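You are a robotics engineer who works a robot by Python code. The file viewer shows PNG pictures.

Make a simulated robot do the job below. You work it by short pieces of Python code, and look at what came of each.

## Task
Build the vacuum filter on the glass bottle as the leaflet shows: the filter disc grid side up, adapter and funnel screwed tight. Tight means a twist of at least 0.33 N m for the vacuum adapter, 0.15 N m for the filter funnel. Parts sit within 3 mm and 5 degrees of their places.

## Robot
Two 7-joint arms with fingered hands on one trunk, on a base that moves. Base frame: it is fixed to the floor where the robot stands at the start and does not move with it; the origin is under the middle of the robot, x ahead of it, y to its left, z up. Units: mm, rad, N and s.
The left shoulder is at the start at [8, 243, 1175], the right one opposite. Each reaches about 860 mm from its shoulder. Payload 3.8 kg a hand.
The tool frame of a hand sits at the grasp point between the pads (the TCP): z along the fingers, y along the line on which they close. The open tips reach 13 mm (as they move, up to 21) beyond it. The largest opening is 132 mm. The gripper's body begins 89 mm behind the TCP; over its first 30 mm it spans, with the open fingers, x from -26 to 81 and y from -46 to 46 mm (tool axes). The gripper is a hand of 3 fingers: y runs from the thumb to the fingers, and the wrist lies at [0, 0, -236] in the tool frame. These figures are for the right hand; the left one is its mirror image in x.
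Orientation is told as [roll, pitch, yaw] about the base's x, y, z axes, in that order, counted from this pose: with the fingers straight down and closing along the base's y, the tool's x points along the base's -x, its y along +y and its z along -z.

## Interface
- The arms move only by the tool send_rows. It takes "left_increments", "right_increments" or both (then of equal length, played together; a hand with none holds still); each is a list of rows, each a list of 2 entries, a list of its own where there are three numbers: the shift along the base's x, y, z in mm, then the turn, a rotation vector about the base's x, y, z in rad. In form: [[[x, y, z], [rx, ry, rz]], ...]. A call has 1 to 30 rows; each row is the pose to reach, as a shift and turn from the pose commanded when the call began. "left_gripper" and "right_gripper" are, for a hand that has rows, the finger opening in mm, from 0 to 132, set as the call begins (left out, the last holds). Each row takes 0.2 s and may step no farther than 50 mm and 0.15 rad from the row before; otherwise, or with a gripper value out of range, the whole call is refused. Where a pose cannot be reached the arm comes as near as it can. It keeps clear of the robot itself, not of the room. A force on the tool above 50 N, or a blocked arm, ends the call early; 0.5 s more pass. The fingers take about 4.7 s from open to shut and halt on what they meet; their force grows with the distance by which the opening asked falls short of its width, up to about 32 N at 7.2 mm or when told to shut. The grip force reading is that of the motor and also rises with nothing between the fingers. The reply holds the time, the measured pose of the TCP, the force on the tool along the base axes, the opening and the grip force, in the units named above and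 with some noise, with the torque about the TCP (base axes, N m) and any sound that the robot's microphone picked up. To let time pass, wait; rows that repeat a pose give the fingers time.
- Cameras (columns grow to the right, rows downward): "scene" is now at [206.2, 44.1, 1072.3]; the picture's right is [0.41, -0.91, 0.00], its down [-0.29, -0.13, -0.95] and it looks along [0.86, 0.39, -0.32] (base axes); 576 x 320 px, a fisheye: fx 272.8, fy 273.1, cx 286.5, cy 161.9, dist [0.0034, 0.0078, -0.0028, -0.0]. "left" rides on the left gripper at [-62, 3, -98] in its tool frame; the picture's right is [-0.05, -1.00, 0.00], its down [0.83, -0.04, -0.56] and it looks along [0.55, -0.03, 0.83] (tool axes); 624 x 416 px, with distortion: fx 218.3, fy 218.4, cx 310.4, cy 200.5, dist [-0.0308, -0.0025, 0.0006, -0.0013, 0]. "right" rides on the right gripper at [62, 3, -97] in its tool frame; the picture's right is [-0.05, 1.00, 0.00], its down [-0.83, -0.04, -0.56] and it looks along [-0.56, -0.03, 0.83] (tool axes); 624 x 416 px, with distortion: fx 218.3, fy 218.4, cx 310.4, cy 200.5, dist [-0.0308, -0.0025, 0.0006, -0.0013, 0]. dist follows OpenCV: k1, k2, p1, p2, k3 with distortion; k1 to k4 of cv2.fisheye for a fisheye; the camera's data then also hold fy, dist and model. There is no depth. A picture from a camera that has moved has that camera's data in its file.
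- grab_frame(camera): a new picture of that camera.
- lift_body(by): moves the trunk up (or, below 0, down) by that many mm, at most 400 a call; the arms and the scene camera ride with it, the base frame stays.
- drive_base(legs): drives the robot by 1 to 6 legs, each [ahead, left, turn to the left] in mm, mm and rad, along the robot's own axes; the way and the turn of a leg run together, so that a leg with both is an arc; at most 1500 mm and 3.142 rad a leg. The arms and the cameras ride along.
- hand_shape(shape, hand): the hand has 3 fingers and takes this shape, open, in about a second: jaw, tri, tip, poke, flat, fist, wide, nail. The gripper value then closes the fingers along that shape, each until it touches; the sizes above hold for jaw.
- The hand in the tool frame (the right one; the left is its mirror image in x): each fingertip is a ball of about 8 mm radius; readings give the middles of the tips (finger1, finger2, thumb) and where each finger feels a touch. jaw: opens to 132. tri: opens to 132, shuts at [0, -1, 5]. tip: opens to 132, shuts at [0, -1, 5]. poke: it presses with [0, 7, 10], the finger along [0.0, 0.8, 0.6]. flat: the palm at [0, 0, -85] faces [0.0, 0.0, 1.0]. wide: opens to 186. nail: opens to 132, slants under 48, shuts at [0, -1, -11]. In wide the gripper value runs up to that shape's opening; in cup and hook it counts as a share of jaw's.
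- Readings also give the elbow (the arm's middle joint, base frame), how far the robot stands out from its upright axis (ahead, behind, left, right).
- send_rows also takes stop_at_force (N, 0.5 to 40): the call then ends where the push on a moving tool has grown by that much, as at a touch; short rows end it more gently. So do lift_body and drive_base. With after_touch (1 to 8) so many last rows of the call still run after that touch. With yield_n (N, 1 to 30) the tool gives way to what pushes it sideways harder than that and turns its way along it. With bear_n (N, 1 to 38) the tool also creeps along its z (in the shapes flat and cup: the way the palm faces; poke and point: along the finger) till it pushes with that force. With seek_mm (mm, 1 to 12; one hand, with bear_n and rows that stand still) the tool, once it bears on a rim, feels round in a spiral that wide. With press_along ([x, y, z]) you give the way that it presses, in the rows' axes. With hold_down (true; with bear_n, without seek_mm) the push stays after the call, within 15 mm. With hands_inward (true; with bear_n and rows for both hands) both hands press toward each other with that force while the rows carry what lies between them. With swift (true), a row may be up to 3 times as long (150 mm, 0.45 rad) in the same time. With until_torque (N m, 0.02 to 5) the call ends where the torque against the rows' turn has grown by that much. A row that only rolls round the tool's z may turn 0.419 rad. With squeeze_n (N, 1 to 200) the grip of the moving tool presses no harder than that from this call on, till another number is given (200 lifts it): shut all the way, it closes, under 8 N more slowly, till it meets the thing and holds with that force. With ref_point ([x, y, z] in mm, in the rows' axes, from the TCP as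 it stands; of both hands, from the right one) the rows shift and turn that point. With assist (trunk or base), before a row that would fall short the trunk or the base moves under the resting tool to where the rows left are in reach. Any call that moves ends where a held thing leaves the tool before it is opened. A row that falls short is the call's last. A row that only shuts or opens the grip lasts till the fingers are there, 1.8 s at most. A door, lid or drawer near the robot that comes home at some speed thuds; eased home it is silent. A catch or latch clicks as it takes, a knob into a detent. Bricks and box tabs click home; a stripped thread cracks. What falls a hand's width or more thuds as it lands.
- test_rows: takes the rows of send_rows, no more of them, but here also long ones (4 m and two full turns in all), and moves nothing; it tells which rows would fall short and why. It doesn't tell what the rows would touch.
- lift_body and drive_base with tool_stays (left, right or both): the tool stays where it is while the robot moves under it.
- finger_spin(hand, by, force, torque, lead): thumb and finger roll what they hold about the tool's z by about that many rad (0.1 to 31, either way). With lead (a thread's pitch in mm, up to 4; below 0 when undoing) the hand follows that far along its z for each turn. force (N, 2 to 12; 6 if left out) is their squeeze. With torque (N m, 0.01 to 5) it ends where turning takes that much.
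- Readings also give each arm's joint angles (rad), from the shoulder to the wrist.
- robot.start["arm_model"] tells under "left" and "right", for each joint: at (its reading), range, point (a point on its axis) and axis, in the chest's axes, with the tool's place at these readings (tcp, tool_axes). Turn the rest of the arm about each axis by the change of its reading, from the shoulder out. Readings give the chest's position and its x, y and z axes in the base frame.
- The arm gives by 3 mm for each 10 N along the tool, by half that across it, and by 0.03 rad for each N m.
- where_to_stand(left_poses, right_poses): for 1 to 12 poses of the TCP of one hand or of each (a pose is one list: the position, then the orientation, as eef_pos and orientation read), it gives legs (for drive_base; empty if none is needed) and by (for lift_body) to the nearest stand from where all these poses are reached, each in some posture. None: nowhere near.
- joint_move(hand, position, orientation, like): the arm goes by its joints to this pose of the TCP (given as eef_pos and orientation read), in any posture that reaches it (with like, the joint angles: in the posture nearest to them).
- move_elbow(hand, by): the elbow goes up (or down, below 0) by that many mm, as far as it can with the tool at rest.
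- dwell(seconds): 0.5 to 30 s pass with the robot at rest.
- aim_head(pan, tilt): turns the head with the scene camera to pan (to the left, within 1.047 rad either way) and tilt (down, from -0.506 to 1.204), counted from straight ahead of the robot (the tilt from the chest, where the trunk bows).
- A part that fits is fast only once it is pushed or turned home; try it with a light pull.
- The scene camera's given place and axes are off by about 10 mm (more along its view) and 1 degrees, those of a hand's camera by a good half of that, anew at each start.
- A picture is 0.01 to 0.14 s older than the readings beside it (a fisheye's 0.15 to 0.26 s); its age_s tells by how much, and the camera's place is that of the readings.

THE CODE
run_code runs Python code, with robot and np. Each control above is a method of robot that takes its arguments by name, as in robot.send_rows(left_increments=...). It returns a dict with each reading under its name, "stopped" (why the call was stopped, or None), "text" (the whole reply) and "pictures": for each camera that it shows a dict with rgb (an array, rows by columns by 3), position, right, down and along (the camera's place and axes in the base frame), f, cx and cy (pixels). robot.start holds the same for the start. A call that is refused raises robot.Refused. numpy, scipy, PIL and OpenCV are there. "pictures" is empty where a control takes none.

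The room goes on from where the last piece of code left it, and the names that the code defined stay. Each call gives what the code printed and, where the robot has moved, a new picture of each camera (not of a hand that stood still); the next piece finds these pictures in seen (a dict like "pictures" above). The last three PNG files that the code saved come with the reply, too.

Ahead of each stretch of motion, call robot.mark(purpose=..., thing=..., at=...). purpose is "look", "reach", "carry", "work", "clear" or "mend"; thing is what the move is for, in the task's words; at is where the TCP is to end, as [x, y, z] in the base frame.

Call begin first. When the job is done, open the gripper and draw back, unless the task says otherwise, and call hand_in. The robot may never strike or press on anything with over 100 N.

Request:
begin()

```text
The code runs in /workdir/runs/start0.
t: 0.0
left_eef_pos: [358.0, 455.2, 1071.8]
left_orientation: [-0.001, 0.0, -0.001]
left_wrist_force: [-0.1, -0.3, -0.4]
left_torque: [0.02, 0.02, 0.01]
left_finger_gap: 131.9
left_grip_force: 0.0
left_shape: jaw
left_fingertips: [[-11.6, 74.2, 4.4], [12.0, 74.1, 4.6], [-0.4, -75.0, 4.3]]
left_joint angles: [-0.038, 2.135, 0.173, 1.803, -1.038, 1.403, -1.292]
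left_elbow: [66.0, 515.3, 1344.1]
right_eef_pos: [367.8, 49.6, 1005.1]
right_orientation: [-0.001, -0.002, -0.001]
right_wrist_force: [0.3, -0.6, -0.5]
right_torque: [0.0, 0.01, 0.03]
right_finger_gap: 131.8
right_grip_force: 0.1
right_shape: jaw
right_fingertips: [[11.8, 73.8, 5.4], [-12.6, 74.2, 4.4], [0.4, -75.0, 3.6]]
right_joint angles: [1.761, 0.497, -1.215, 1.752, 1.662, -1.625, 0.054]
right_elbow: [354.3, -252.1, 1222.1]
trunk travel left (down, up): [-474.0, 7.0]
robot x, y, heading: [0.3, 0.6, 0.001]
stands out: [446.0, 280.0, 587.0, 320.0]
chest position: [-10.7, 0.6, 1177.7]
chest axes: [[0.9877, 0.0, -0.1564], [0.0, 1.0, 0.0], [0.1564, 0.0, 0.9877]]
head pan, tilt: [0.422, 0.323]
at 0 s; pictures: scene, right, left
```

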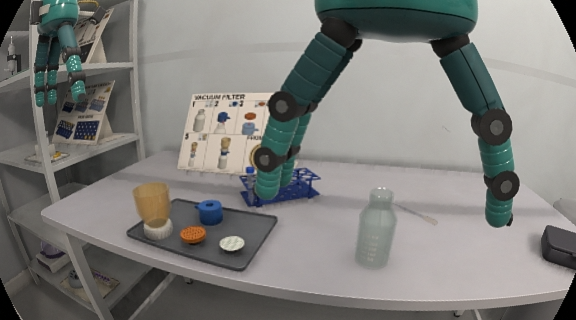

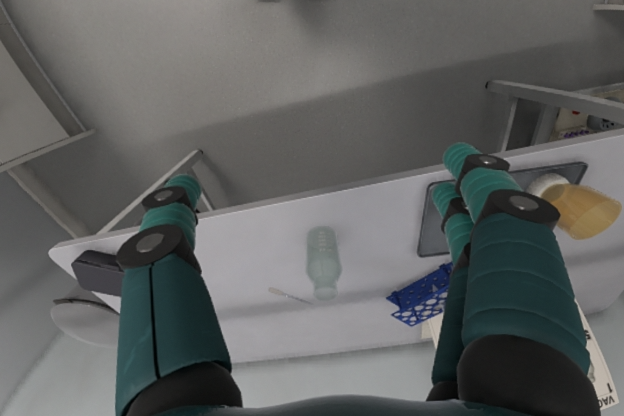

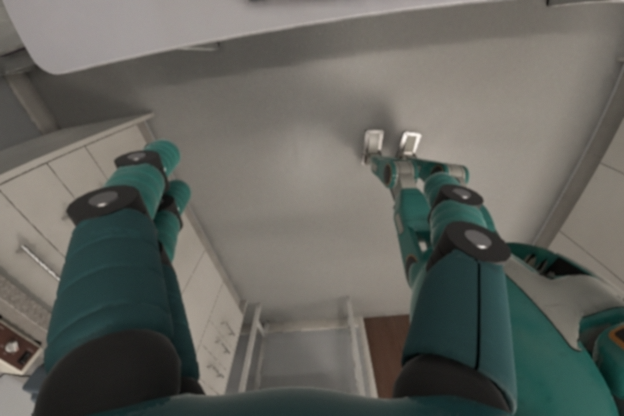

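```python
from PIL import Image
import cv2, json
s=robot.start
print(s.keys())
for k,p in s['pictures'].items():
    print(k,{a:b for a,b in p.items() if a!='rgb'})
print(json.dumps(s['arm_model'],default=str))
def crop(p,box,sc,name):
    im=Image.fromarray(p['rgb'] if isinstance(p,dict) else p).crop(box)
    im=im.resize((int(im.width*sc),int(im.height*sc)),Image.BICUBIC); im.save(name)
f=robot.grab_frame(camera='scene')
print(f.keys())
p=f['pictures']['scene']
crop(p,(110,80,330,280),5,'a.png')
crop(p,(0,0,576,320),2.5,'b.png')
```

```text
dict_keys(['stopped', 'text', 't', 'left_eef_pos', 'left_orientation', 'left_wrist_force', 'left_torque', 'left_finger_gap', 'left_grip_force', 'left_shape', 'left_fingertips', 'left_joint angles', 'left_elbow', 'right_eef_pos', 'right_orientation', 'right_wrist_force', 'right_torque', 'right_finger_gap', 'right_grip_force', 'right_shape', 'right_fingertips', 'right_joint angles', 'right_elbow', 'trunk travel left (down, up)', 'robot x, y, heading', 'stands out', 'chest position', 'chest axes', 'head pan, tilt', 'pictures', 'arm_model'])
scene {'position': array([ 206.2,   44.1, 1072.3]), 'right': array([ 0.4095, -0.9123,  0.    ]), 'down': array([-0.2901, -0.1302, -0.9481]), 'along': array([ 0.8649,  0.3883, -0.318 ]), 'f': 272.8, 'cx': 286.5, 'cy': 161.9, 'fy': 273.1, 'dist': array([ 0.0034,  0.0078, -0.0028, -0.    ]), 'model': 'fisheye', 'age_s': 0.198}
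right {'position': array([ 306.7,   53.2, 1102.1]), 'right': array([5.190e-02, 9.987e-01, 2.000e-04]), 'down': array([ 0.8291, -0.0432,  0.5574]), 'along': array([ 0.5566, -0.0288, -0.8302]), 'f': 218.3, 'cx': 310.4, 'cy': 200.5, 'fy': 218.4, 'dist': array([-0.0308, -0.0025,  0.0006, -0.0013,  0.    ]), 'model': 'radial', 'age_s': 0.102}
left {'position': array([ 419.4,  459.4, 1169.3]), 'right': array([ 5.180e-02, -9.986e-01,  6.000e-04]), 'down': array([-0.831 , -0.0428,  0.5545]), 'along': array([-0.5538, -0.0292, -0.8322]), 'f': 218.3, 'cx': 310.4, 'cy': 200.5, 'fy': 218.4, 'dist': array([-0.0308, -0.0025,  0.0006, -0.0013,  0.    ]), 'model': 'radial', 'age_s': 0.091}
{"left": {"at": [-0.0384, 2.13436, 0.17191, 1.80258, -1.03812, 1.40255, -1.29085], "range": [[-1.15192, 2.96706], [-0.40143, 2.56563], [-2.56563, 2.56563], [0.03491, 2.51327], [-2.86234, 2.86234], [-2.00713, 2.00713], [-3.00197, 3.00197]], "point": [[20.0, 173.9, 0.0], [19.2, 242.9, 0.0], [20.2, 324.7, 51.7], [51.7, 513.1, 175.4], [150.4, 511.0, 189.9], [345.1, 455.9, 186.4], [353.7, 455.9, 132.1]], "axis": [[0.0, -0.9553, -0.2955], [0.9993, 0.0113, -0.0366], [-0.01, -0.8454, -0.534], [0.1346, 0.528, -0.8385], [-0.9621, 0.2723, 0.0171], [0.2728, 0.9611, 0.0434], [-0.1565, -0.0001, 0.9877]], "slides": [false, false, false, false, false, false, false], "tcp": [382.1, 455.9, -47.0], "tool_axes": [[-0.9877, 0.0, -0.1565], [-0.0001, 1.0, 0.0001], [0.1565, 0.0001, -0.9877]]}, "right": {"at": [1.76121, 0.49672, -1.21492, 1.75196, 1.66138, -1.62438, 0.05376], "range": [[-1.15192, 2.96706], [-0.40143, 2.56563], [-2.56563, 2.56563], [0.03491, 2.51327], [-2.86234, 2.86234], [-2.00713, 2.00713], [-3.00197, 3.00197]], "point": [[20.0, -173.9, 0.0], [40.0, -235.7, 23.2], [133.2, -248.5, 45.9], [353.9, -249.0, 101.6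], [376.6, -152.6, 113.1], [364.2, 49.2, 122.1], [372.9, 49.2, 67.8]], "axis": [[0.0, -0.9553, 0.2955], [0.1893, -0.2902, -0.9381], [0.963, -0.1318, 0.2351], [-0.2443, -0.0582, 0.9679], [-0.0615, 0.9971, 0.0444], [0.9859, 0.0537, 0.1587], [0.1589, 0.0001, -0.9873]], "slides": [false, false, false, false, false, false, false], "tcp": [401.8, 49.2, -111.2], "tool_axes": [[-0.9873, 0.0, -0.1589], [0.0, 1.0, 0.0001], [0.1589, 0.0001, -0.9873]]}}
dict_keys(['stopped', 'text', 'taken', 'pictures'])
at 0 s; pictures: a.png, b.png
```

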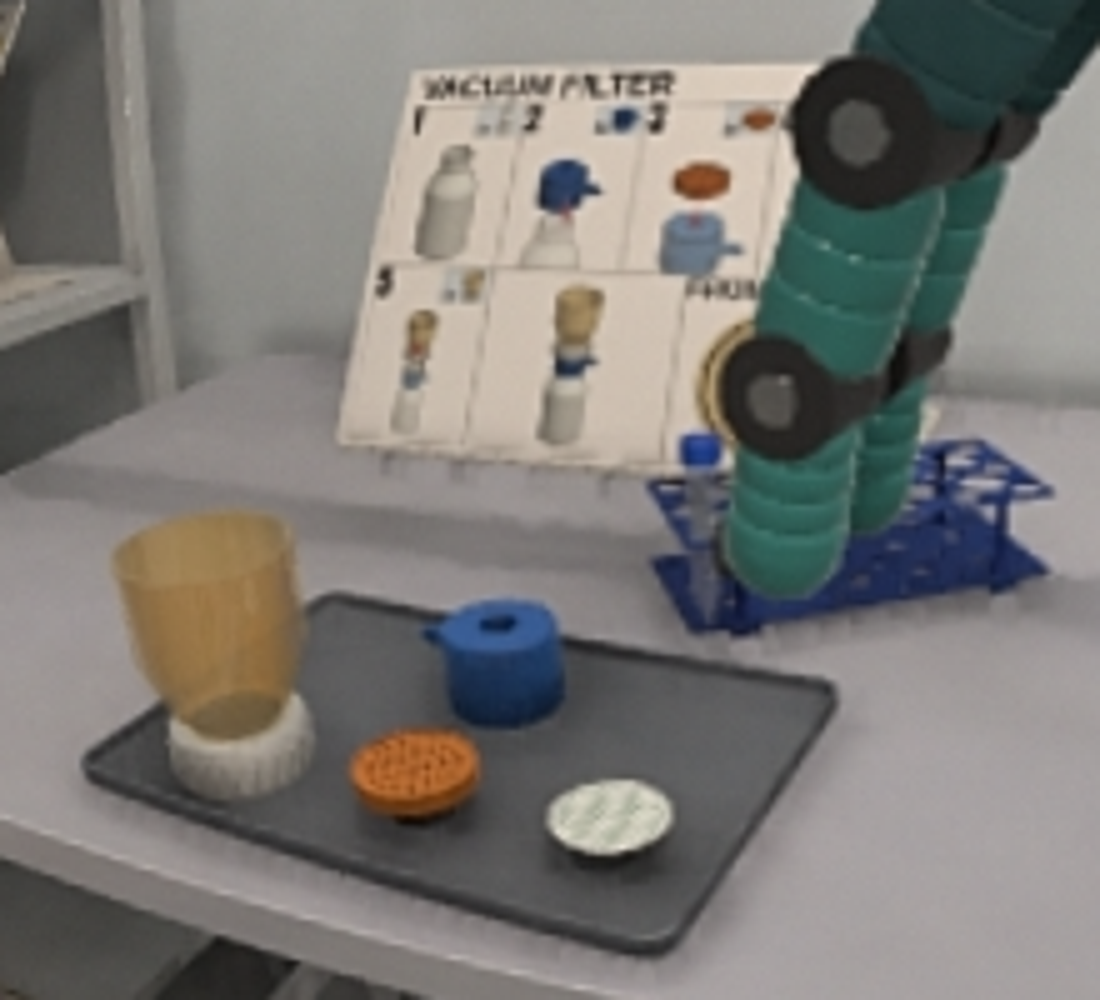

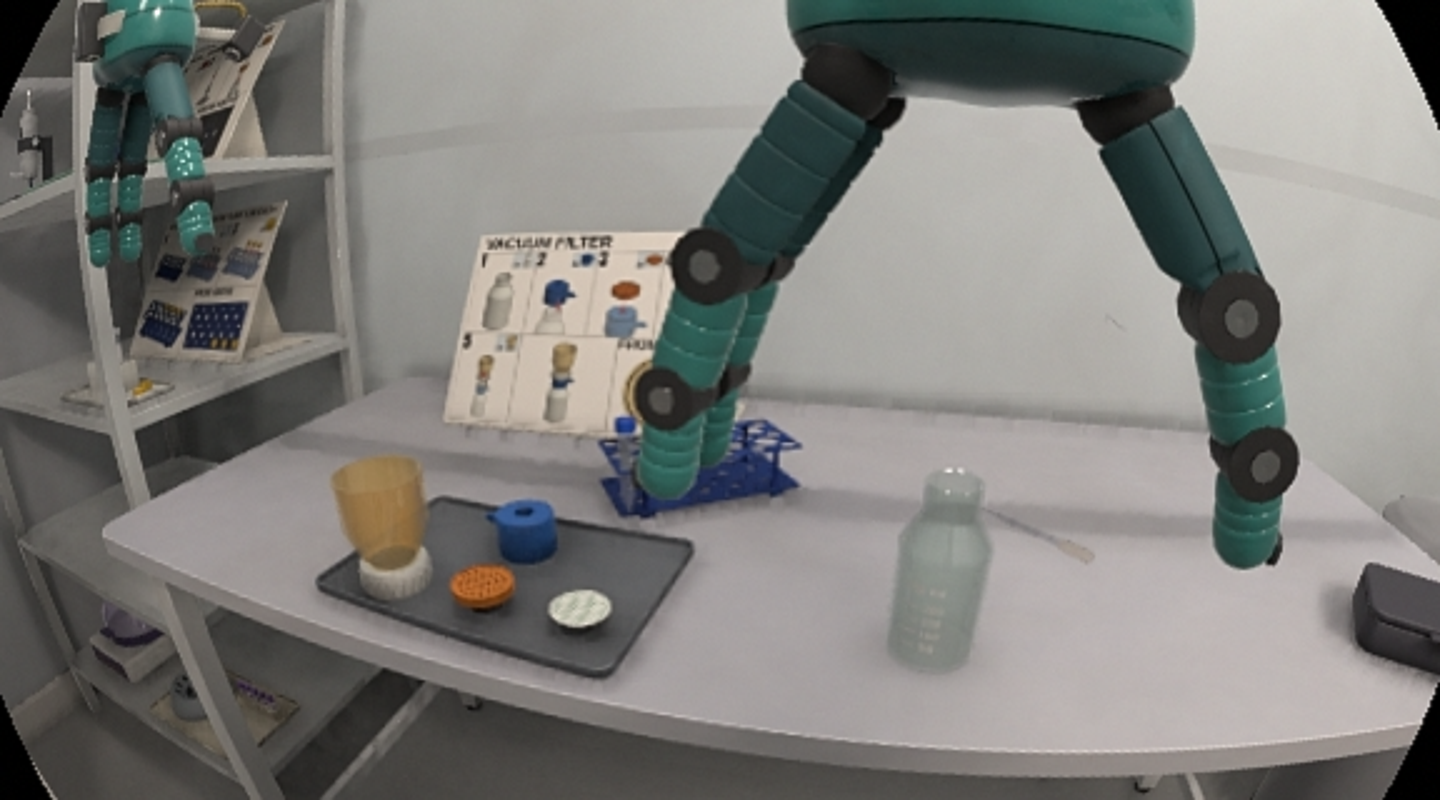

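```python
from scipy.spatial.transform import Rotation as Rot
def KD(p): return np.array([[p['f'],0,p['cx']],[0,p['fy'],p['cy']],[0,0,1.]]),np.array(p['dist'],float)
def camR(p):
    M=np.stack([p['right'],p['down'],p['along']],1); u,_,vt=np.linalg.svd(M); return u@vt
def ray(p,uv):
    K,D=KD(p); a=np.array(uv,float).reshape(-1,1,2)
    n=(cv2.fisheye.undistortPoints(a,K,D) if p['model']=='fisheye' else cv2.undistortPointsIter(a,K,D,None,None,(3,100,1e-9))).reshape(-1,2)
    d=np.c_[n,np.ones(len(n))]@camR(p).T
    d/=np.linalg.norm(d,axis=1)[:,None]
    return d[0] if len(d)==1 else d
def proj(p,X):
    K,D=KD(p); X=(np.array(X,float).reshape(-1,3)-p['position'])@camR(p)
    if p['model']=='fisheye': u=cv2.fisheye.projectPoints(X.reshape(-1,1,3),np.zeros(3),np.zeros(3),K,D)[0]
    else: u=cv2.projectPoints(X.reshape(-1,1,3),np.zeros(3),np.zeros(3),K,D)[0]
    u=u.reshape(-1,2); return u[0] if len(u)==1 else u
def onz(p,uv,z):
    d=ray(p,uv); return p['position']+d*((z-p['position'][2])/d[...,2])[...,None]
def tri(obs):
    A=np.zeros((3,3));b=np.zeros(3)
    for p,uv in obs:
        d=ray(p,uv);M=np.eye(3)-np.outer(d,d);A+=M;b+=M@p['position']
    X=np.linalg.solve(A,b)
    return X,[np.round(proj(p,X)-uv,1) for p,uv in obs]
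def avg(cam,n=6):
    ps=[robot.grab_frame(camera=cam)['pictures'][cam] for i in range(n)]
    p=dict(ps[-1]); p['rgb']=np.mean([q['rgb'].astype(float) for q in ps],0).round().astype(np.uint8)
    for k in ['position','right','down','along']: p[k]=np.mean([q[k] for q in ps],0)
    return p
from PIL import ImageDraw
def zoom(p,box,sc,name,pts=None,grid=10):
    im=Image.fromarray(p['rgb']).crop(box); im=im.resize((int(im.width*sc),int(im.height*sc)),Image.BICUBIC)
    d=ImageDraw.Draw(im)
    for x in range(-(-box[0]//grid)*grid,box[2],grid):
        X=(x+.5-box[0])*sc; d.line([X,0,X,8],fill='red'); d.text((X+2,8),str(x),fill='red')
    for y in range(-(-box[1]//grid)*grid,box[3],grid):
        Y=(y+.5-box[1])*sc; d.line([0,Y,8,Y],fill='red'); d.text((10,Y-4),str(y),fill='red')
    if pts is not None:
        for u in np.array(proj(p,pts)).reshape(-1,2):
            X=(u[0]+.5-box[0])*sc;Y=(u[1]+.5-box[1])*sc; d.ellipse([X-1,Y-1,X+1,Y+1],fill='red')
    im.save(name)
np.set_printoptions(precision=3,suppress=True)
S0=avg('scene');R0=avg('right')
zoom(S0,(120,170,290,280),7,'a.png')
zoom(S0,(330,170,450,280),7,'b.png')
zoom(R0,(260,140,624,340),4,'c.png',grid=20)
```

```text
at 0 s; pictures: a.png, b.png, c.png
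```

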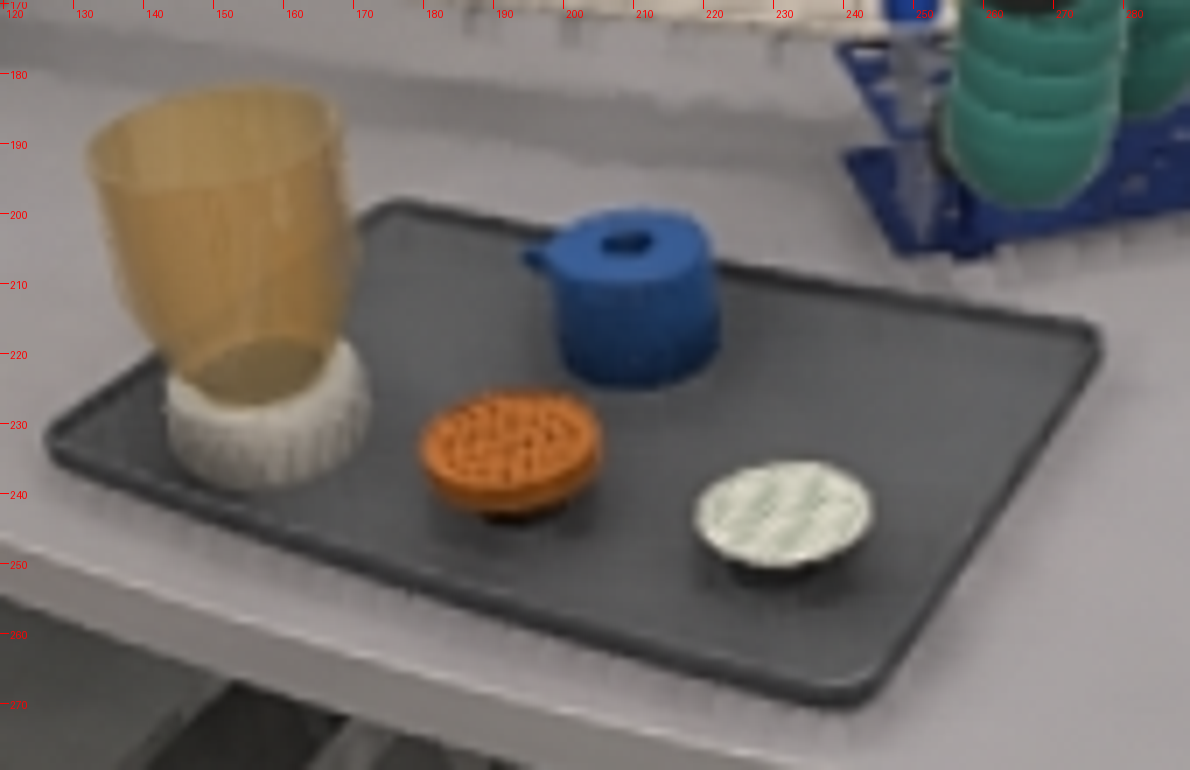

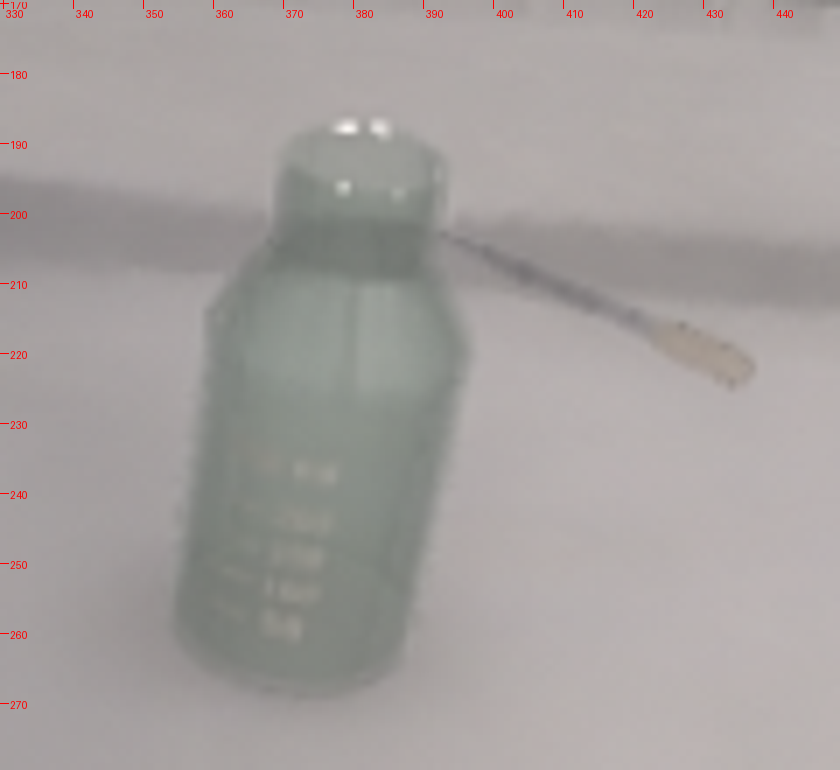

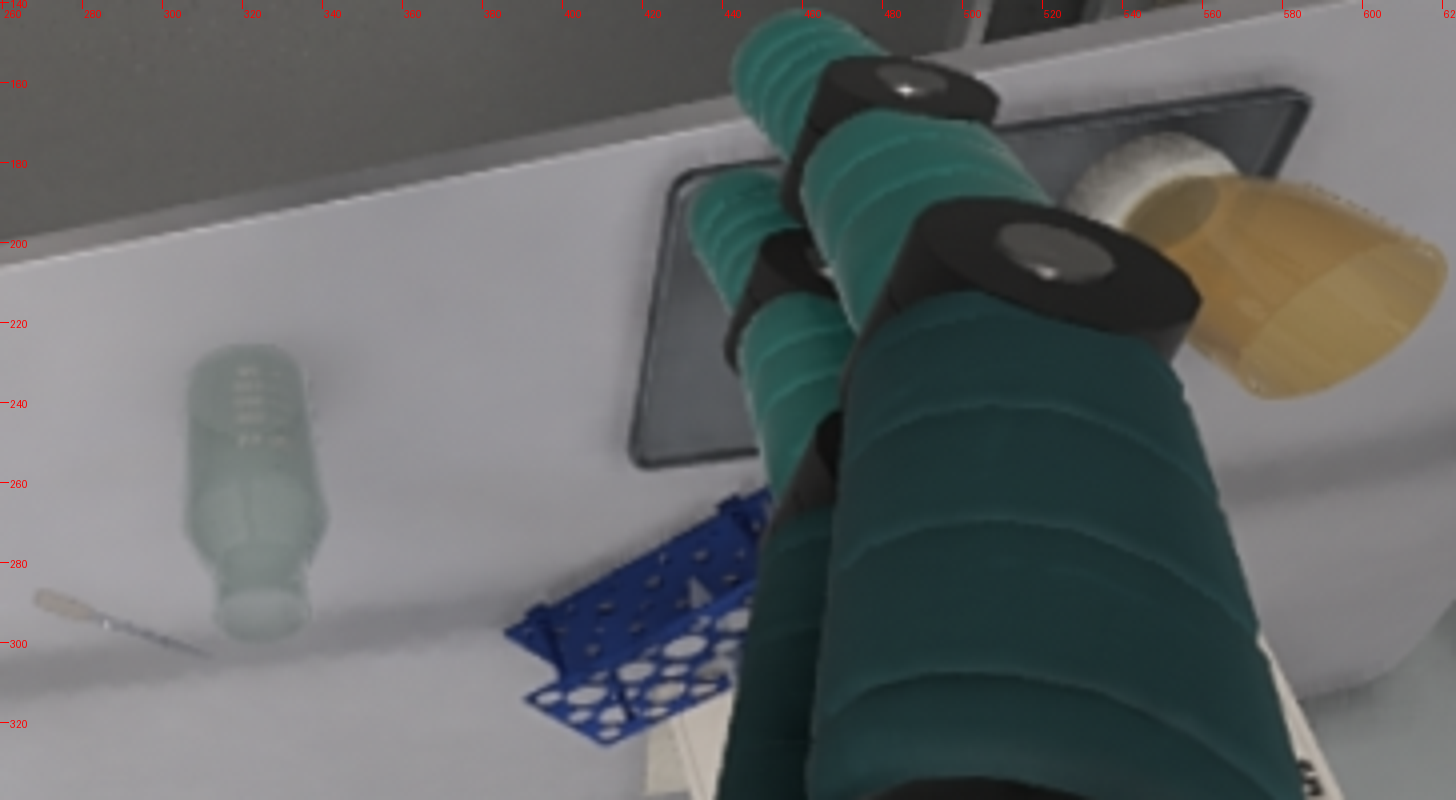

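```python
for n,a,b in [('bottle top',(381.3,192.5),(325,293.3)),('pip',(436.5,223),(268.5,288)),('tray fr',(276,217),(418,255)),('tray nr',(241,269),(428,183)),('tray nl',(126.5,233),(586,163)),('funnel top',(150,189),(595,219))]:
    print(n,*tri([(S0,a),(R0,b)]))
for z in [720,740,760,780]:
    print(z)
    for n,uv,h in [('bottle',(371,258.5),0),('adapter',(210.5,218.5),2),('sup',(192.5,233),20),('disc',(231.5,243),12),('funnel',(158.5,231),2),('tbl edge1',(120,246),0),('tbl edge2',(230,278),0),('tbl edge3',(450,300.5),0)]:
        print('  ',n,onz(S0,uv,z+h))
    print('   bottle R',onz(R0,(321,237),z))
```

```text
bottle top [657.313  62.027 874.866] [array([0.6, 0. ]), array([ 0.6, -0.1])]
pip [830.578 -86.021 740.371] [array([ 1.1, -0.3]), array([ 1.1, -0.4])]
tray fr [737.183 306.903 727.404] [array([1.6, 0.6]), array([1.8, 0. ])]
tray nr [524.548 275.614 733.446] [array([1.7, 0.7]), array([ 1.9, -0.1])]
tray nl [507.486 626.267 706.037] [array([0.9, 0.8]), array([ 2.1, -0. ])]
funnel top [552.609 537.885 831.25 ] [array([1. , 0.9]), array([2.5, 0.3])]
720
   bottle [667.867  61.467 720.   ]
   adapter [664.275 462.93  722.   ]
   sup [568.713 437.092 740.   ]
   disc [589.078 344.329 732.   ]
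   funnel [549.601 539.678 722.   ]
   tbl edge1 [451.302 575.089 720.   ]
   tbl edge2 [505.463 293.136 720.   ]
   tbl edge3 [ 582.334 -102.953  720.   ]
   bottle R [668.495  59.714 720.   ]
740
   bottle [641.658  60.482 740.   ]
   adapter [638.122 439.017 742.   ]
   sup [546.895 413.439 760.   ]
   disc [566.576 326.684 752.   ]
   funnel [529.995 511.383 742.   ]
   tbl edge1 [437.388 544.945 740.   ]
   tbl edge2 [488.473 278.999 740.   ]
   tbl edge3 [560.981 -94.605 740.   ]
   bottle R [649.558  59.374 740.   ]
760
   bottle [615.45   59.496 760.   ]
   adapter [611.969 415.105 762.   ]
   sup [525.076 389.786 780.   ]
   disc [544.073 309.039 772.   ]
   funnel [510.389 483.089 762.   ]
   tbl edge1 [423.473 514.801 760.   ]
   tbl edge2 [471.484 264.861 760.   ]
   tbl edge3 [539.628 -86.256 760.   ]
   bottle R [630.621  59.033 760.   ]
780
   bottle [589.241  58.51  780.   ]
   adapter [585.815 391.192 782.   ]
   sup [503.258 366.134 800.   ]
   disc [521.571 291.394 792.   ]
   funnel [490.783 454.794 782.   ]
   tbl edge1 [409.559 484.656 780.   ]
   tbl edge2 [454.495 250.723 780.   ]
   tbl edge3 [518.275 -77.908 780.   ]
   bottle R [611.683  58.692 780.   ]
at 0 s; pictures: none, as the robot has not moved
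```

```python
R00=np.diag([-1.,1,-1])
def o2R(o): return Rot.from_euler('xyz',o).as_matrix()@R00
def R2o(R): return Rot.from_matrix(R@R00.T).as_euler('xyz')
def sideR(psi,t):
    z=np.array([np.cos(psi)*np.cos(t),np.sin(psi)*np.cos(t),-np.sin(t)]); x=np.array([np.cos(psi)*np.sin(t),np.sin(psi)*np.sin(t),np.cos(t)])
    return np.stack([x,np.cross(z,x),z],1)
AM=s['arm_model']
def fk(h,q,st,allp=False):
    m=AM[h];T=np.eye(4);P=[]
    for i in range(7):
        R=Rot.from_rotvec(np.array(m['axis'][i])/np.linalg.norm(m['axis'][i])*(q[i]-m['at'][i])).as_matrix();pt=np.array(m['point'][i])
        P.append(T[:3,:3]@pt+T[:3,3])
        A=np.eye(4);A[:3,:3]=R;A[:3,3]=pt-R@pt;T=T@A
    C=np.array(st['chest axes']).T;c=np.array(st['chest position'])
    p=C@(T[:3,:3]@np.array(m['tcp'])+T[:3,3])+c;R=C@T[:3,:3]@np.array(m['tool_axes']).T
    if allp: return p,R,np.array(P)@C.T+c
    return p,R
print(fk('left',s['left_joint angles'],s,True)); print(fk('right',s['right_joint angles'],s))
L=[[651,451,755,0,0,2.],[558,425,745,0,0,2.],[578,335,745,0,0,2.],[540,525,820,0,0,2.],[655,60,880,0,0,2.],[655,60,1040,0,0,2.],[655,60,880,0,0,-1.],[655,60,990,0,0,-1.]]
for psi in [0.6,0.9,1.2]:
    o=R2o(sideR(psi,0.17))
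    print(o, robot.where_to_stand(left_poses=L,right_poses=[[655,60,795]+list(o)])['text'])
print(onz(S0,(105,318),0))
```

```text
(array([ 359.473,  456.166, 1072.014]), array([[-1.   ,  0.002,  0.001],
       [ 0.002,  1.   ,  0.001],
       [-0.001,  0.001, -1.   ]]), array([[   9.054,  174.5  , 1174.572],
       [   8.272,  243.5  , 1174.696],
       [  17.346,  325.267, 1225.656],
       [  67.806,  513.566, 1343.069],
       [ 167.559,  511.35 , 1342.06 ],
       [ 359.288,  456.043, 1308.33 ],
       [ 359.323,  456.072, 1253.353]]))
(array([ 368.688,   49.517, 1004.955]), array([[-1.   ,  0.001,  0.002],
       [ 0.001,  1.   , -0.001],
       [-0.002, -0.001, -1.   ]]))
[ 0.     1.401 -2.542] legs: [[225.0, -75.0, 0.0]]
by: -100.0
[-0.     1.401 -2.242] legs: [[225.0, -75.0, 0.0]]
by: -100.0
[ 0.     1.401 -1.942] legs: [[225.0, -75.0, 0.0]]
by: -100.0
[ 481.285 1175.023    0.   ]
at 0 s; pictures: scene
```

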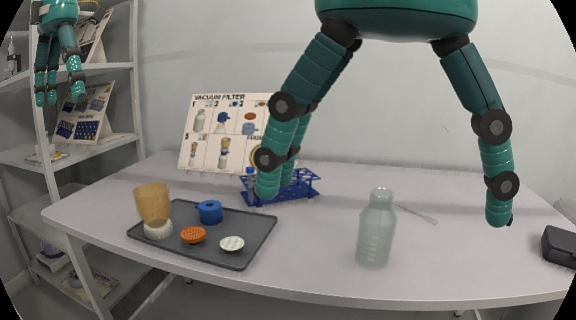

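```python
from scipy.optimize import least_squares
def ik(h,p,R,st,q0,w=0.02):
    rg=np.array(AM[h]['range']);q0=np.clip(q0,rg[:,0]+1e-3,rg[:,1]-1e-3)
    def f(q):
        pp,RR=fk(h,q,st); return np.r_[(pp-p)/100,Rot.from_matrix(RR@R.T).as_rotvec(),w*(q-q0)]
    r=least_squares(f,q0,bounds=(rg[:,0],rg[:,1]))
    return r.x,np.linalg.norm(r.fun[:3])*100,np.linalg.norm(r.fun[3:6])
def stand(x,y,th,dz=0):
    Rz=Rot.from_euler('z',th).as_matrix()
    return {'chest position':Rz@np.array(s['chest position'])+[x,y,dz],'chest axes':(Rz@np.array(s['chest axes']).T).T}
for sd in [(225,-75,0,0),(225,50,0,0),(225,50,0.19,0),(240,100,0.0,0),(200,0,0,-50)]:
    st=stand(*sd);print(sd)
    for l in L:
        q,e,er=ik('left',np.array(l[:3]),o2R(l[3:]),st,np.array(s['left_joint angles'])+[0,0,0,0,0,0,l[5]])
        print('  L',l[:3],l[5],q.round(2),round(e,1),round(er,2),fk('left',q,st,True)[2][3].round())
    for psi in [0.6,0.9,1.2]:
        q,e,er=ik('right',np.array([655,60,795]),sideR(psi,0.17),st,np.array([0.3,0.3,-0.6,1.5,0,0,0]))
        print('  R',psi,q.round(2),round(e,1),round(er,2),fk('right',q,st,True)[2][3].round())
```

```text
(225, -75, 0, 0)
  L [651, 451, 755] 2.0 [ 0.54  1.2  -0.54  1.31 -1.86  1.34  0.52] 0.0 0.0 [ 361.  449. 1067.]
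  L [558, 425, 745] 2.0 [ 0.19  1.35 -0.43  1.7  -1.86  1.22  0.72] 0.0 0.0 [ 285.  478. 1092.]
  L [578, 335, 745] 2.0 [ 0.34  1.22 -0.51  1.84 -2.01  1.36  0.97] 0.0 0.0 [ 316.  460. 1055.]
  L [540, 525, 820] 2.0 [ 0.02  1.59 -0.25  1.55 -1.55  1.18  0.41] 0.0 0.0 [ 265.  491. 1169.]
  L [655, 60, 880] 2.0 [-1.15  2.57  1.01  2.05 -1.53  0.49  1.61] 36.9 0.42 [ 450.  363. 1296.]
  L [655, 60, 1040] 2.0 [-1.15  2.57  1.52  1.89 -1.24  1.18  1.49] 10.4 0.23 [ 449.  356. 1310.]
  L [655, 60, 880] -1.0 [-1.15  2.57  1.01  2.05 -1.53  0.5  -1.39] 36.9 0.42 [ 450.  363. 1296.]
  L [655, 60, 990] -1.0 [-1.15  2.57  1.37  1.94 -1.3   0.99 -1.49] 13.2 0.27 [ 450.  358. 1305.]
  R 0.6 [-0.06 -0.32 -0.47  1.58  0.54 -0.22  0.63] 0.0 0.0 [ 197. -203.  874.]
  R 0.9 [ 0.2   0.02 -0.6   1.59  0.89 -0.32  0.7 ] 0.0 0.0 [ 273. -304.  853.]
  R 1.2 [ 0.31  0.01 -0.43  1.47  1.35 -0.71  0.23] 0.0 0.0 [ 310. -301.  859.]
(225, 50, 0, 0)
  L [651, 451, 755] 2.0 [ 0.58  1.1  -0.59  1.61 -1.99  1.44  0.89] 0.0 0.0 [ 376.  557. 1042.]
  L [558, 425, 745] 2.0 [ 0.31  1.19 -0.52  1.96 -2.07  1.4   1.08] 0.0 0.0 [ 311.  582. 1045.]
  L [578, 335, 745] 2.0 [ 0.49  0.99 -0.65  1.99 -2.18  1.56  1.27] 0.0 0.0 [ 361.  540. 1002.]
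  L [540, 525, 820] 2.0 [ 0.09  1.54 -0.29  1.94 -1.73  1.25  0.86] 0.0 0.0 [ 272.  615. 1154.]
  L [655, 60, 880] 2.0 [-1.15  2.57  1.06  2.16 -1.76  0.28  1.9 ] 102.2 0.67 [ 450.  487. 1298.]
  L [655, 60, 1040] 2.0 [-1.15  2.57  1.48  2.06 -1.35  0.69  1.69] 40.4 0.63 [ 449.  482. 1308.]
  L [655, 60, 880] -1.0 [-1.15  2.57  1.06  2.16 -1.76  0.28 -1.1 ] 102.2 0.67 [ 450.  487. 1298.]
  L [655, 60, 990] -1.0 [-1.15  2.57  1.33  2.11 -1.46  0.54 -1.27] 52.0 0.65 [ 450.  483. 1304.]
  R 0.6 [-0.07  0.02 -0.42  1.82  0.72 -0.29  0.76] 0.0 0.0 [ 188. -187.  854.]
  R 0.9 [ 0.14  0.33 -0.52  1.76  1.32 -0.35  0.49] 0.0 0.0 [ 259. -282.  864.]
  R 1.2 [ 0.21  0.2  -0.25  1.59  1.53 -0.9   0.16] 0.0 0.0 [ 285. -244.  858.]
(225, 50, 0.19, 0)
  L [651, 451, 755] 2.0 [ 0.83  0.87 -0.74  1.41 -2.06  1.5   0.78] 0.0 0.0 [ 364.  529. 1026.]
  L [558, 425, 745] 2.0 [ 0.59  0.99 -0.67  1.81 -2.11  1.51  0.97] 0.0 0.0 [ 291.  557. 1014.]
  L [578, 335, 745] 2.0 [ 0.7   0.8  -0.78  1.83 -2.2   1.61  1.15] 0.0 0.0 [339. 515. 987.]
  L [540, 525, 820] 2.0 [ 0.54  1.26 -0.51  1.81 -1.87  1.51  0.77] 0.0 0.0 [ 251.  598. 1084.]
  L [655, 60, 880] 2.0 [-1.15  2.57  1.11  2.22 -1.88  0.22  1.89] 155.9 0.78 [ 363.  521. 1299.]
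  L [655, 60, 1040] 2.0 [-1.15  2.57  1.44  2.15  1.65 -0.42 -1.47] 82.7 0.84 [ 364.  517. 1307.]
  L [655, 60, 880] -1.0 [-1.15  2.57  1.11  2.22 -1.88  0.22 -1.11] 155.9 0.78 [ 363.  521. 1299.]
  L [655, 60, 990] -1.0 [-1.15  2.57  1.32  2.18 -1.6   0.34 -1.28] 100.9 0.82 [ 364.  518. 1304.]
  R 0.6 [-0.2   0.01 -0.31  1.92  0.7  -0.25  0.77] 0.0 0.0 [ 192. -196.  863.]
  R 0.9 [ 0.04  0.52 -0.55  1.88  1.04 -0.12  0.9 ] 0.0 0.0 [ 303. -332.  886.]
  R 1.2 [ 0.05  0.28 -0.16  1.73  1.58 -0.81  0.18] 0.0 0.0 [ 294. -268.  861.]
(240, 100, 0.0, 0)
  L [651, 451, 755] 2.0 [ 0.57  1.05 -0.62  1.74 -2.05  1.49  1.04] 0.0 0.0 [ 394.  599. 1030.]
  L [558, 425, 745] 2.0 [ 0.33  1.11 -0.57  2.07 -2.15  1.48  1.22] 0.0 0.0 [ 334.  619. 1023.]
  L [578, 335, 745] 2.0 [ 0.52  0.89 -0.71  2.05 -2.25  1.64  1.39] 0.0 0.0 [388. 567. 980.]
  L [540, 525, 820] 2.0 [ 0.11  1.5  -0.3   2.1  -1.82  1.3   1.03] 0.0 0.0 [ 289.  663. 1142.]
  L [655, 60, 880] 2.0 [-1.15  2.57  1.09  2.21 -1.84  0.25  2.03] 131.2 0.73 [ 465.  537. 1298.]
  L [655, 60, 1040] 2.0 [-1.15  2.57  1.46  2.14 -1.43  0.53  1.8 ] 61.1 0.75 [ 464.  532. 1308.]
  L [655, 60, 880] -1.0 [-1.15  2.57  1.09  2.21 -1.84  0.25 -0.97] 131.2 0.73 [ 465.  537. 1298.]
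  L [655, 60, 990] -1.0 [-1.15  2.57  1.33  2.17 -1.54  0.41 -1.14] 77.0 0.75 [ 465.  533. 1304.]
  R 0.6 [-0.1   0.19 -0.42  1.9   0.82 -0.25  0.8 ] 0.0 0.0 [ 190. -192.  860.]
  R 0.9 [ 0.01  0.31 -0.34  1.82  1.46 -0.53  0.3 ] 0.0 0.0 [ 232. -230.  863.]
  R 1.2 [ 0.15  0.27 -0.18  1.65  1.61 -0.97  0.13] 0.0 0.0 [ 279. -220.  861.]
(200, 0, 0, -50)
  L [651, 451, 755] 2.0 [ 0.66  1.18 -0.55  1.49 -1.88  1.49  0.74] 0.0 0.0 [ 361.  516. 1024.]
  L [558, 425, 745] 2.0 [ 0.35  1.32 -0.45  1.88 -1.89  1.41  0.95] 0.0 0.0 [ 291.  546. 1039.]
  L [578, 335, 745] 2.0 [ 0.54  1.13 -0.57  1.95 -2.    1.56  1.16] 0.0 0.0 [339. 515. 997.]
  L [540, 525, 820] 2.0 [ 0.14  1.63 -0.23  1.78 -1.57  1.3   0.67] 0.0 0.0 [ 254.  564. 1135.]
  L [655, 60, 880] 2.0 [-1.15  2.57  1.16  2.06 -1.52  0.45  1.67] 55.4 0.59 [ 425.  436. 1250.]
  L [655, 60, 1040] 2.0 [-1.11  2.57  1.57  1.9  -1.22  0.97  1.54] 25.0 0.5 [ 421.  429. 1269.]
  L [655, 60, 880] -1.0 [-1.15  2.57  1.16  2.06 -1.52  0.45 -1.33] 55.4 0.59 [ 425.  436. 1250.]
  L [655, 60, 990] -1.0 [-1.15  2.57  1.48  1.96 -1.3   0.84 -1.43] 28.5 0.51 [ 424.  432. 1258.]
  R 0.6 [-0.04 -0.24 -0.36  1.85  0.51 -0.47  0.77] 0.0 0.0 [ 177. -157.  814.]
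  R 0.9 [ 0.21  0.15 -0.46  1.8   0.92 -0.51  0.81] 0.0 0.0 [ 254. -275.  805.]
  R 1.2 [ 0.34  0.2  -0.36  1.65  1.41 -0.79  0.41] 0.0 0.0 [ 302. -288.  816.]
at 0 s; pictures: none, as the robot has not moved
```

```python
for sd in [(225,-75,0,0),(225,0,0,0),(225,0,0,-60),(200,0,0,-50),(225,50,0,-50)]:
    st=stand(*sd);print(sd)
    for l in L:
        q,e,er=ik('left',np.array(l[:3]),o2R(l[3:]),st,np.array([1.2,0.8,-1.0,1.6,-1.7,1.5,l[5]-1]))
        print('  L',l[:3],l[5],q.round(2),round(e,1),round(er,2),fk('left',q,st,True)[2][3].round())
```

```text
(225, -75, 0, 0)
  L [651, 451, 755] 2.0 [ 0.75  1.34 -0.97  1.32 -1.63  1.14  0.56] 0.0 0.0 [ 379.  457. 1116.]
  L [558, 425, 745] 2.0 [ 0.65  1.57 -1.13  1.72 -1.66  0.91  0.79] 0.0 0.0 [ 330.  480. 1166.]
  L [578, 335, 745] 2.0 [ 0.7   1.43 -1.07  1.86 -1.84  1.07  1.08] 0.0 0.0 [ 357.  469. 1132.]
  L [540, 525, 820] 2.0 [ 0.72  1.79 -1.21  1.59 -1.3   0.92  0.37] 0.0 0.0 [ 301.  482. 1231.]
  L [655, 60, 880] 2.0 [ 1.21  0.84 -1.03  1.86 -1.82  1.65  1.63] 0.0 0.0 [ 522.  327. 1100.]
  L [655, 60, 1040] 2.0 [ 1.51  0.92 -0.93  1.85 -1.49  1.83  1.68] 0.0 0.0 [ 538.  324. 1197.]
  L [655, 60, 880] -1.0 [ 1.21  0.84 -1.03  1.86 -1.82  1.65 -1.37] 0.0 0.0 [ 522.  327. 1100.]
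  L [655, 60, 990] -1.0 [ 1.41  0.9  -0.95  1.88 -1.59  1.78 -1.32] 0.0 0.0 [ 535.  327. 1166.]
(225, 0, 0, 0)
  L [651, 451, 755] 2.0 [ 0.79  1.31 -1.01  1.52 -1.73  1.16  0.82] 0.0 0.0 [ 389.  527. 1114.]
  L [558, 425, 745] 2.0 [ 0.67  1.49 -1.1   1.9  -1.83  1.    1.07] 0.0 0.0 [ 344.  550. 1148.]
  L [578, 335, 745] 2.0 [ 0.73  1.29 -1.05  1.96 -1.97  1.21  1.3 ] 0.0 0.0 [ 381.  527. 1099.]
  L [540, 525, 820] 2.0 [ 0.78  1.79 -1.23  1.84 -1.48  0.92  0.68] 0.0 0.0 [ 303.  556. 1236.]
  L [655, 60, 880] 2.0 [ 1.29  0.64 -1.07  1.75 -1.85  1.68  1.73] 0.0 0.0 [ 549.  339. 1093.]
  L [655, 60, 1040] 2.0 [ 1.59  0.72 -0.98  1.75 -1.53  1.84  1.79] 0.0 0.0 [ 566.  334. 1197.]
  L [655, 60, 880] -1.0 [ 1.29  0.64 -1.07  1.75 -1.85  1.68 -1.27] 0.0 0.0 [ 549.  339. 1093.]
  L [655, 60, 990] -1.0 [ 1.49  0.7  -1.    1.78 -1.63  1.79 -1.22] 0.0 0.0 [ 564.  338. 1164.]
(225, 0, 0, -60)
  L [651, 451, 755] 2.0 [ 0.85  1.41 -0.98  1.62 -1.66  1.25  0.84] 0.0 0.0 [ 381.  536. 1088.]
  L [558, 425, 745] 2.0 [ 0.77  1.62 -1.11  2.   -1.72  1.05  1.07] 0.0 0.0 [ 334.  554. 1132.]
  L [578, 335, 745] 2.0 [ 0.81  1.39 -1.01  2.07 -1.85  1.27  1.32] 0.0 0.0 [ 378.  536. 1077.]
  L [540, 525, 820] 2.0 [ 0.92  1.91 -1.26  1.9  -1.39  1.02  0.64] 0.0 0.0 [ 284.  551. 1209.]
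  L [655, 60, 880] 2.0 [ 1.4   0.67 -1.03  1.78 -1.73  1.74  1.77] 0.0 0.0 [ 559.  339. 1070.]
  L [655, 60, 1040] 2.0 [ 1.71  0.73 -0.95  1.68 -1.42  1.9   1.78] 0.0 0.0 [ 565.  327. 1177.]
  L [655, 60, 880] -1.0 [ 1.4   0.67 -1.03  1.78 -1.73  1.74 -1.23] 0.0 0.0 [ 559.  340. 1070.]
  L [655, 60, 990] -1.0 [ 1.61  0.72 -0.97  1.74 -1.51  1.84 -1.21] 0.0 0.0 [ 566.  334. 1144.]
(200, 0, 0, -50)
  L [651, 451, 755] 2.0 [ 0.88  1.33 -0.97  1.5  -1.68  1.28  0.79] 0.0 0.0 [ 375.  524. 1081.]
  L [558, 425, 745] 2.0 [ 0.77  1.54 -1.06  1.9  -1.72  1.1   1.03] 0.0 0.0 [ 324.  550. 1120.]
  L [578, 335, 745] 2.0 [ 0.83  1.33 -1.01  1.96 -1.85  1.29  1.27] 0.0 0.0 [ 367.  527. 1072.]
  L [540, 525, 820] 2.0 [ 0.87  1.82 -1.17  1.81 -1.41  1.06  0.65] 0.0 0.0 [ 278.  553. 1198.]
  L [655, 60, 880] 2.0 [ 1.4   0.65 -1.04  1.67 -1.76  1.72  1.68] 0.0 0.0 [ 536.  332. 1077.]
  L [655, 60, 1040] 2.0 [ 1.7   0.7  -0.95  1.59 -1.48  1.9   1.7 ] 0.0 0.0 [ 543.  320. 1179.]
  L [655, 60, 880] -1.0 [ 1.4   0.65 -1.04  1.67 -1.76  1.72 -1.32] 0.0 0.0 [ 536.  332. 1077.]
  L [655, 60, 990] -1.0 [ 1.6   0.69 -0.98  1.64 -1.56  1.84 -1.29] 0.0 0.0 [ 544.  326. 1147.]
(225, 50, 0, -50)
  L [651, 451, 755] 2.0 [ 0.87  1.34 -0.99  1.71 -1.73  1.28  0.99] 0.0 0.0 [ 396.  577. 1083.]
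  L [558, 425, 745] 2.0 [ 0.76  1.51 -1.06  2.07 -1.83  1.14  1.24] 0.0 0.0 [ 352.  598. 1112.]
  L [578, 335, 745] 2.0 [ 0.82  1.25 -1.01  2.09 -1.94  1.37  1.45] 0.0 0.0 [ 403.  567. 1053.]
  L [540, 525, 820] 2.0 [ 0.9   1.86 -1.21  2.03 -1.5   1.03  0.85] 0.0 0.0 [ 294.  602. 1208.]
  L [655, 60, 880] 2.0 [ 1.43  0.53 -1.06  1.67 -1.77  1.73  1.8 ] 0.0 0.0 [ 569.  343. 1074.]
  L [655, 60, 1040] 2.0 [ 1.74  0.59 -0.97  1.59 -1.47  1.88  1.82] 0.0 0.0 [ 576.  333. 1182.]
  L [655, 60, 880] -1.0 [ 1.43  0.53 -1.06  1.67 -1.77  1.73 -1.2 ] 0.0 0.0 [ 569.  343. 1074.]
  L [655, 60, 990] -1.0 [ 1.64  0.58 -1.    1.65 -1.55  1.83 -1.17] 0.0 0.0 [ 577.  338. 1149.]
at 0 s; pictures: none, as the robot has not moved
```

```python
robot.mark(purpose='reach',thing='glass bottle',at=[578,20,1005])
r=robot.drive_base(legs=[[210,-30,0]])
print(r['stopped'])
r=robot.aim_head(pan=0.55,tilt=0.58)
print(r['text'])
st=r
S1=avg('scene');R1=avg('right');L1=avg('left')
zoom(S1,(0,0,576,320),2.5,'a.png',grid=20)
zoom(R1,(0,0,624,416),2.2,'b.png',grid=20)
zoom(L1,(0,0,624,416),2.2,'c.png',grid=20)
```

```text
None
t: 3.4
left_eef_pos: [567.3, 427.2, 1071.7]
left_orientation: [-0.001, 0.0, 0.001]
left_wrist_force: [-0.6, -0.9, 0.3]
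left_torque: [-0.02, -0.01, 0.0]
left_finger_gap: 131.9
left_grip_force: 0.1
left_shape: jaw
left_fingertips: [[-11.6, 74.2, 4.4], [12.0, 74.1, 4.6], [-0.4, -75.0, 4.3]]
left_joint angles: [-0.038, 2.135, 0.173, 1.803, -1.038, 1.403, -1.292]
left_elbow: [272.2, 480.9, 1341.7]
right_eef_pos: [577.7, 19.9, 1005.4]
right_orientation: [-0.001, -0.002, 0.001]
right_wrist_force: [0.8, -0.2, 0.3]
right_torque: [-0.03, 0.0, -0.03]
right_finger_gap: 131.8
right_grip_force: 0.0
right_shape: jaw
right_fingertips: [[11.8, 73.8, 5.4], [-12.6, 74.2, 4.4], [0.4, -75.0, 3.6]]
right_joint angles: [1.761, 0.497, -1.215, 1.752, 1.662, -1.625, 0.054]
right_elbow: [562.8, -281.2, 1221.8]
trunk travel left (down, up): [-475.0, 7.0]
robot x, y, heading: [206.0, -31.6, 0.001]
stands out: [446.0, 280.0, 587.0, 320.0]
chest position: [198.7, -30.3, 1177.0]
chest axes: [[0.9877, 0.0014, -0.1564], [-0.0014, 1.0, 0.0], [0.1564, 0.0002, 0.9877]]
head pan, tilt: [0.55, 0.579]
at 3 s; pictures: scene, right, left, a.png, b.png, c.png
```

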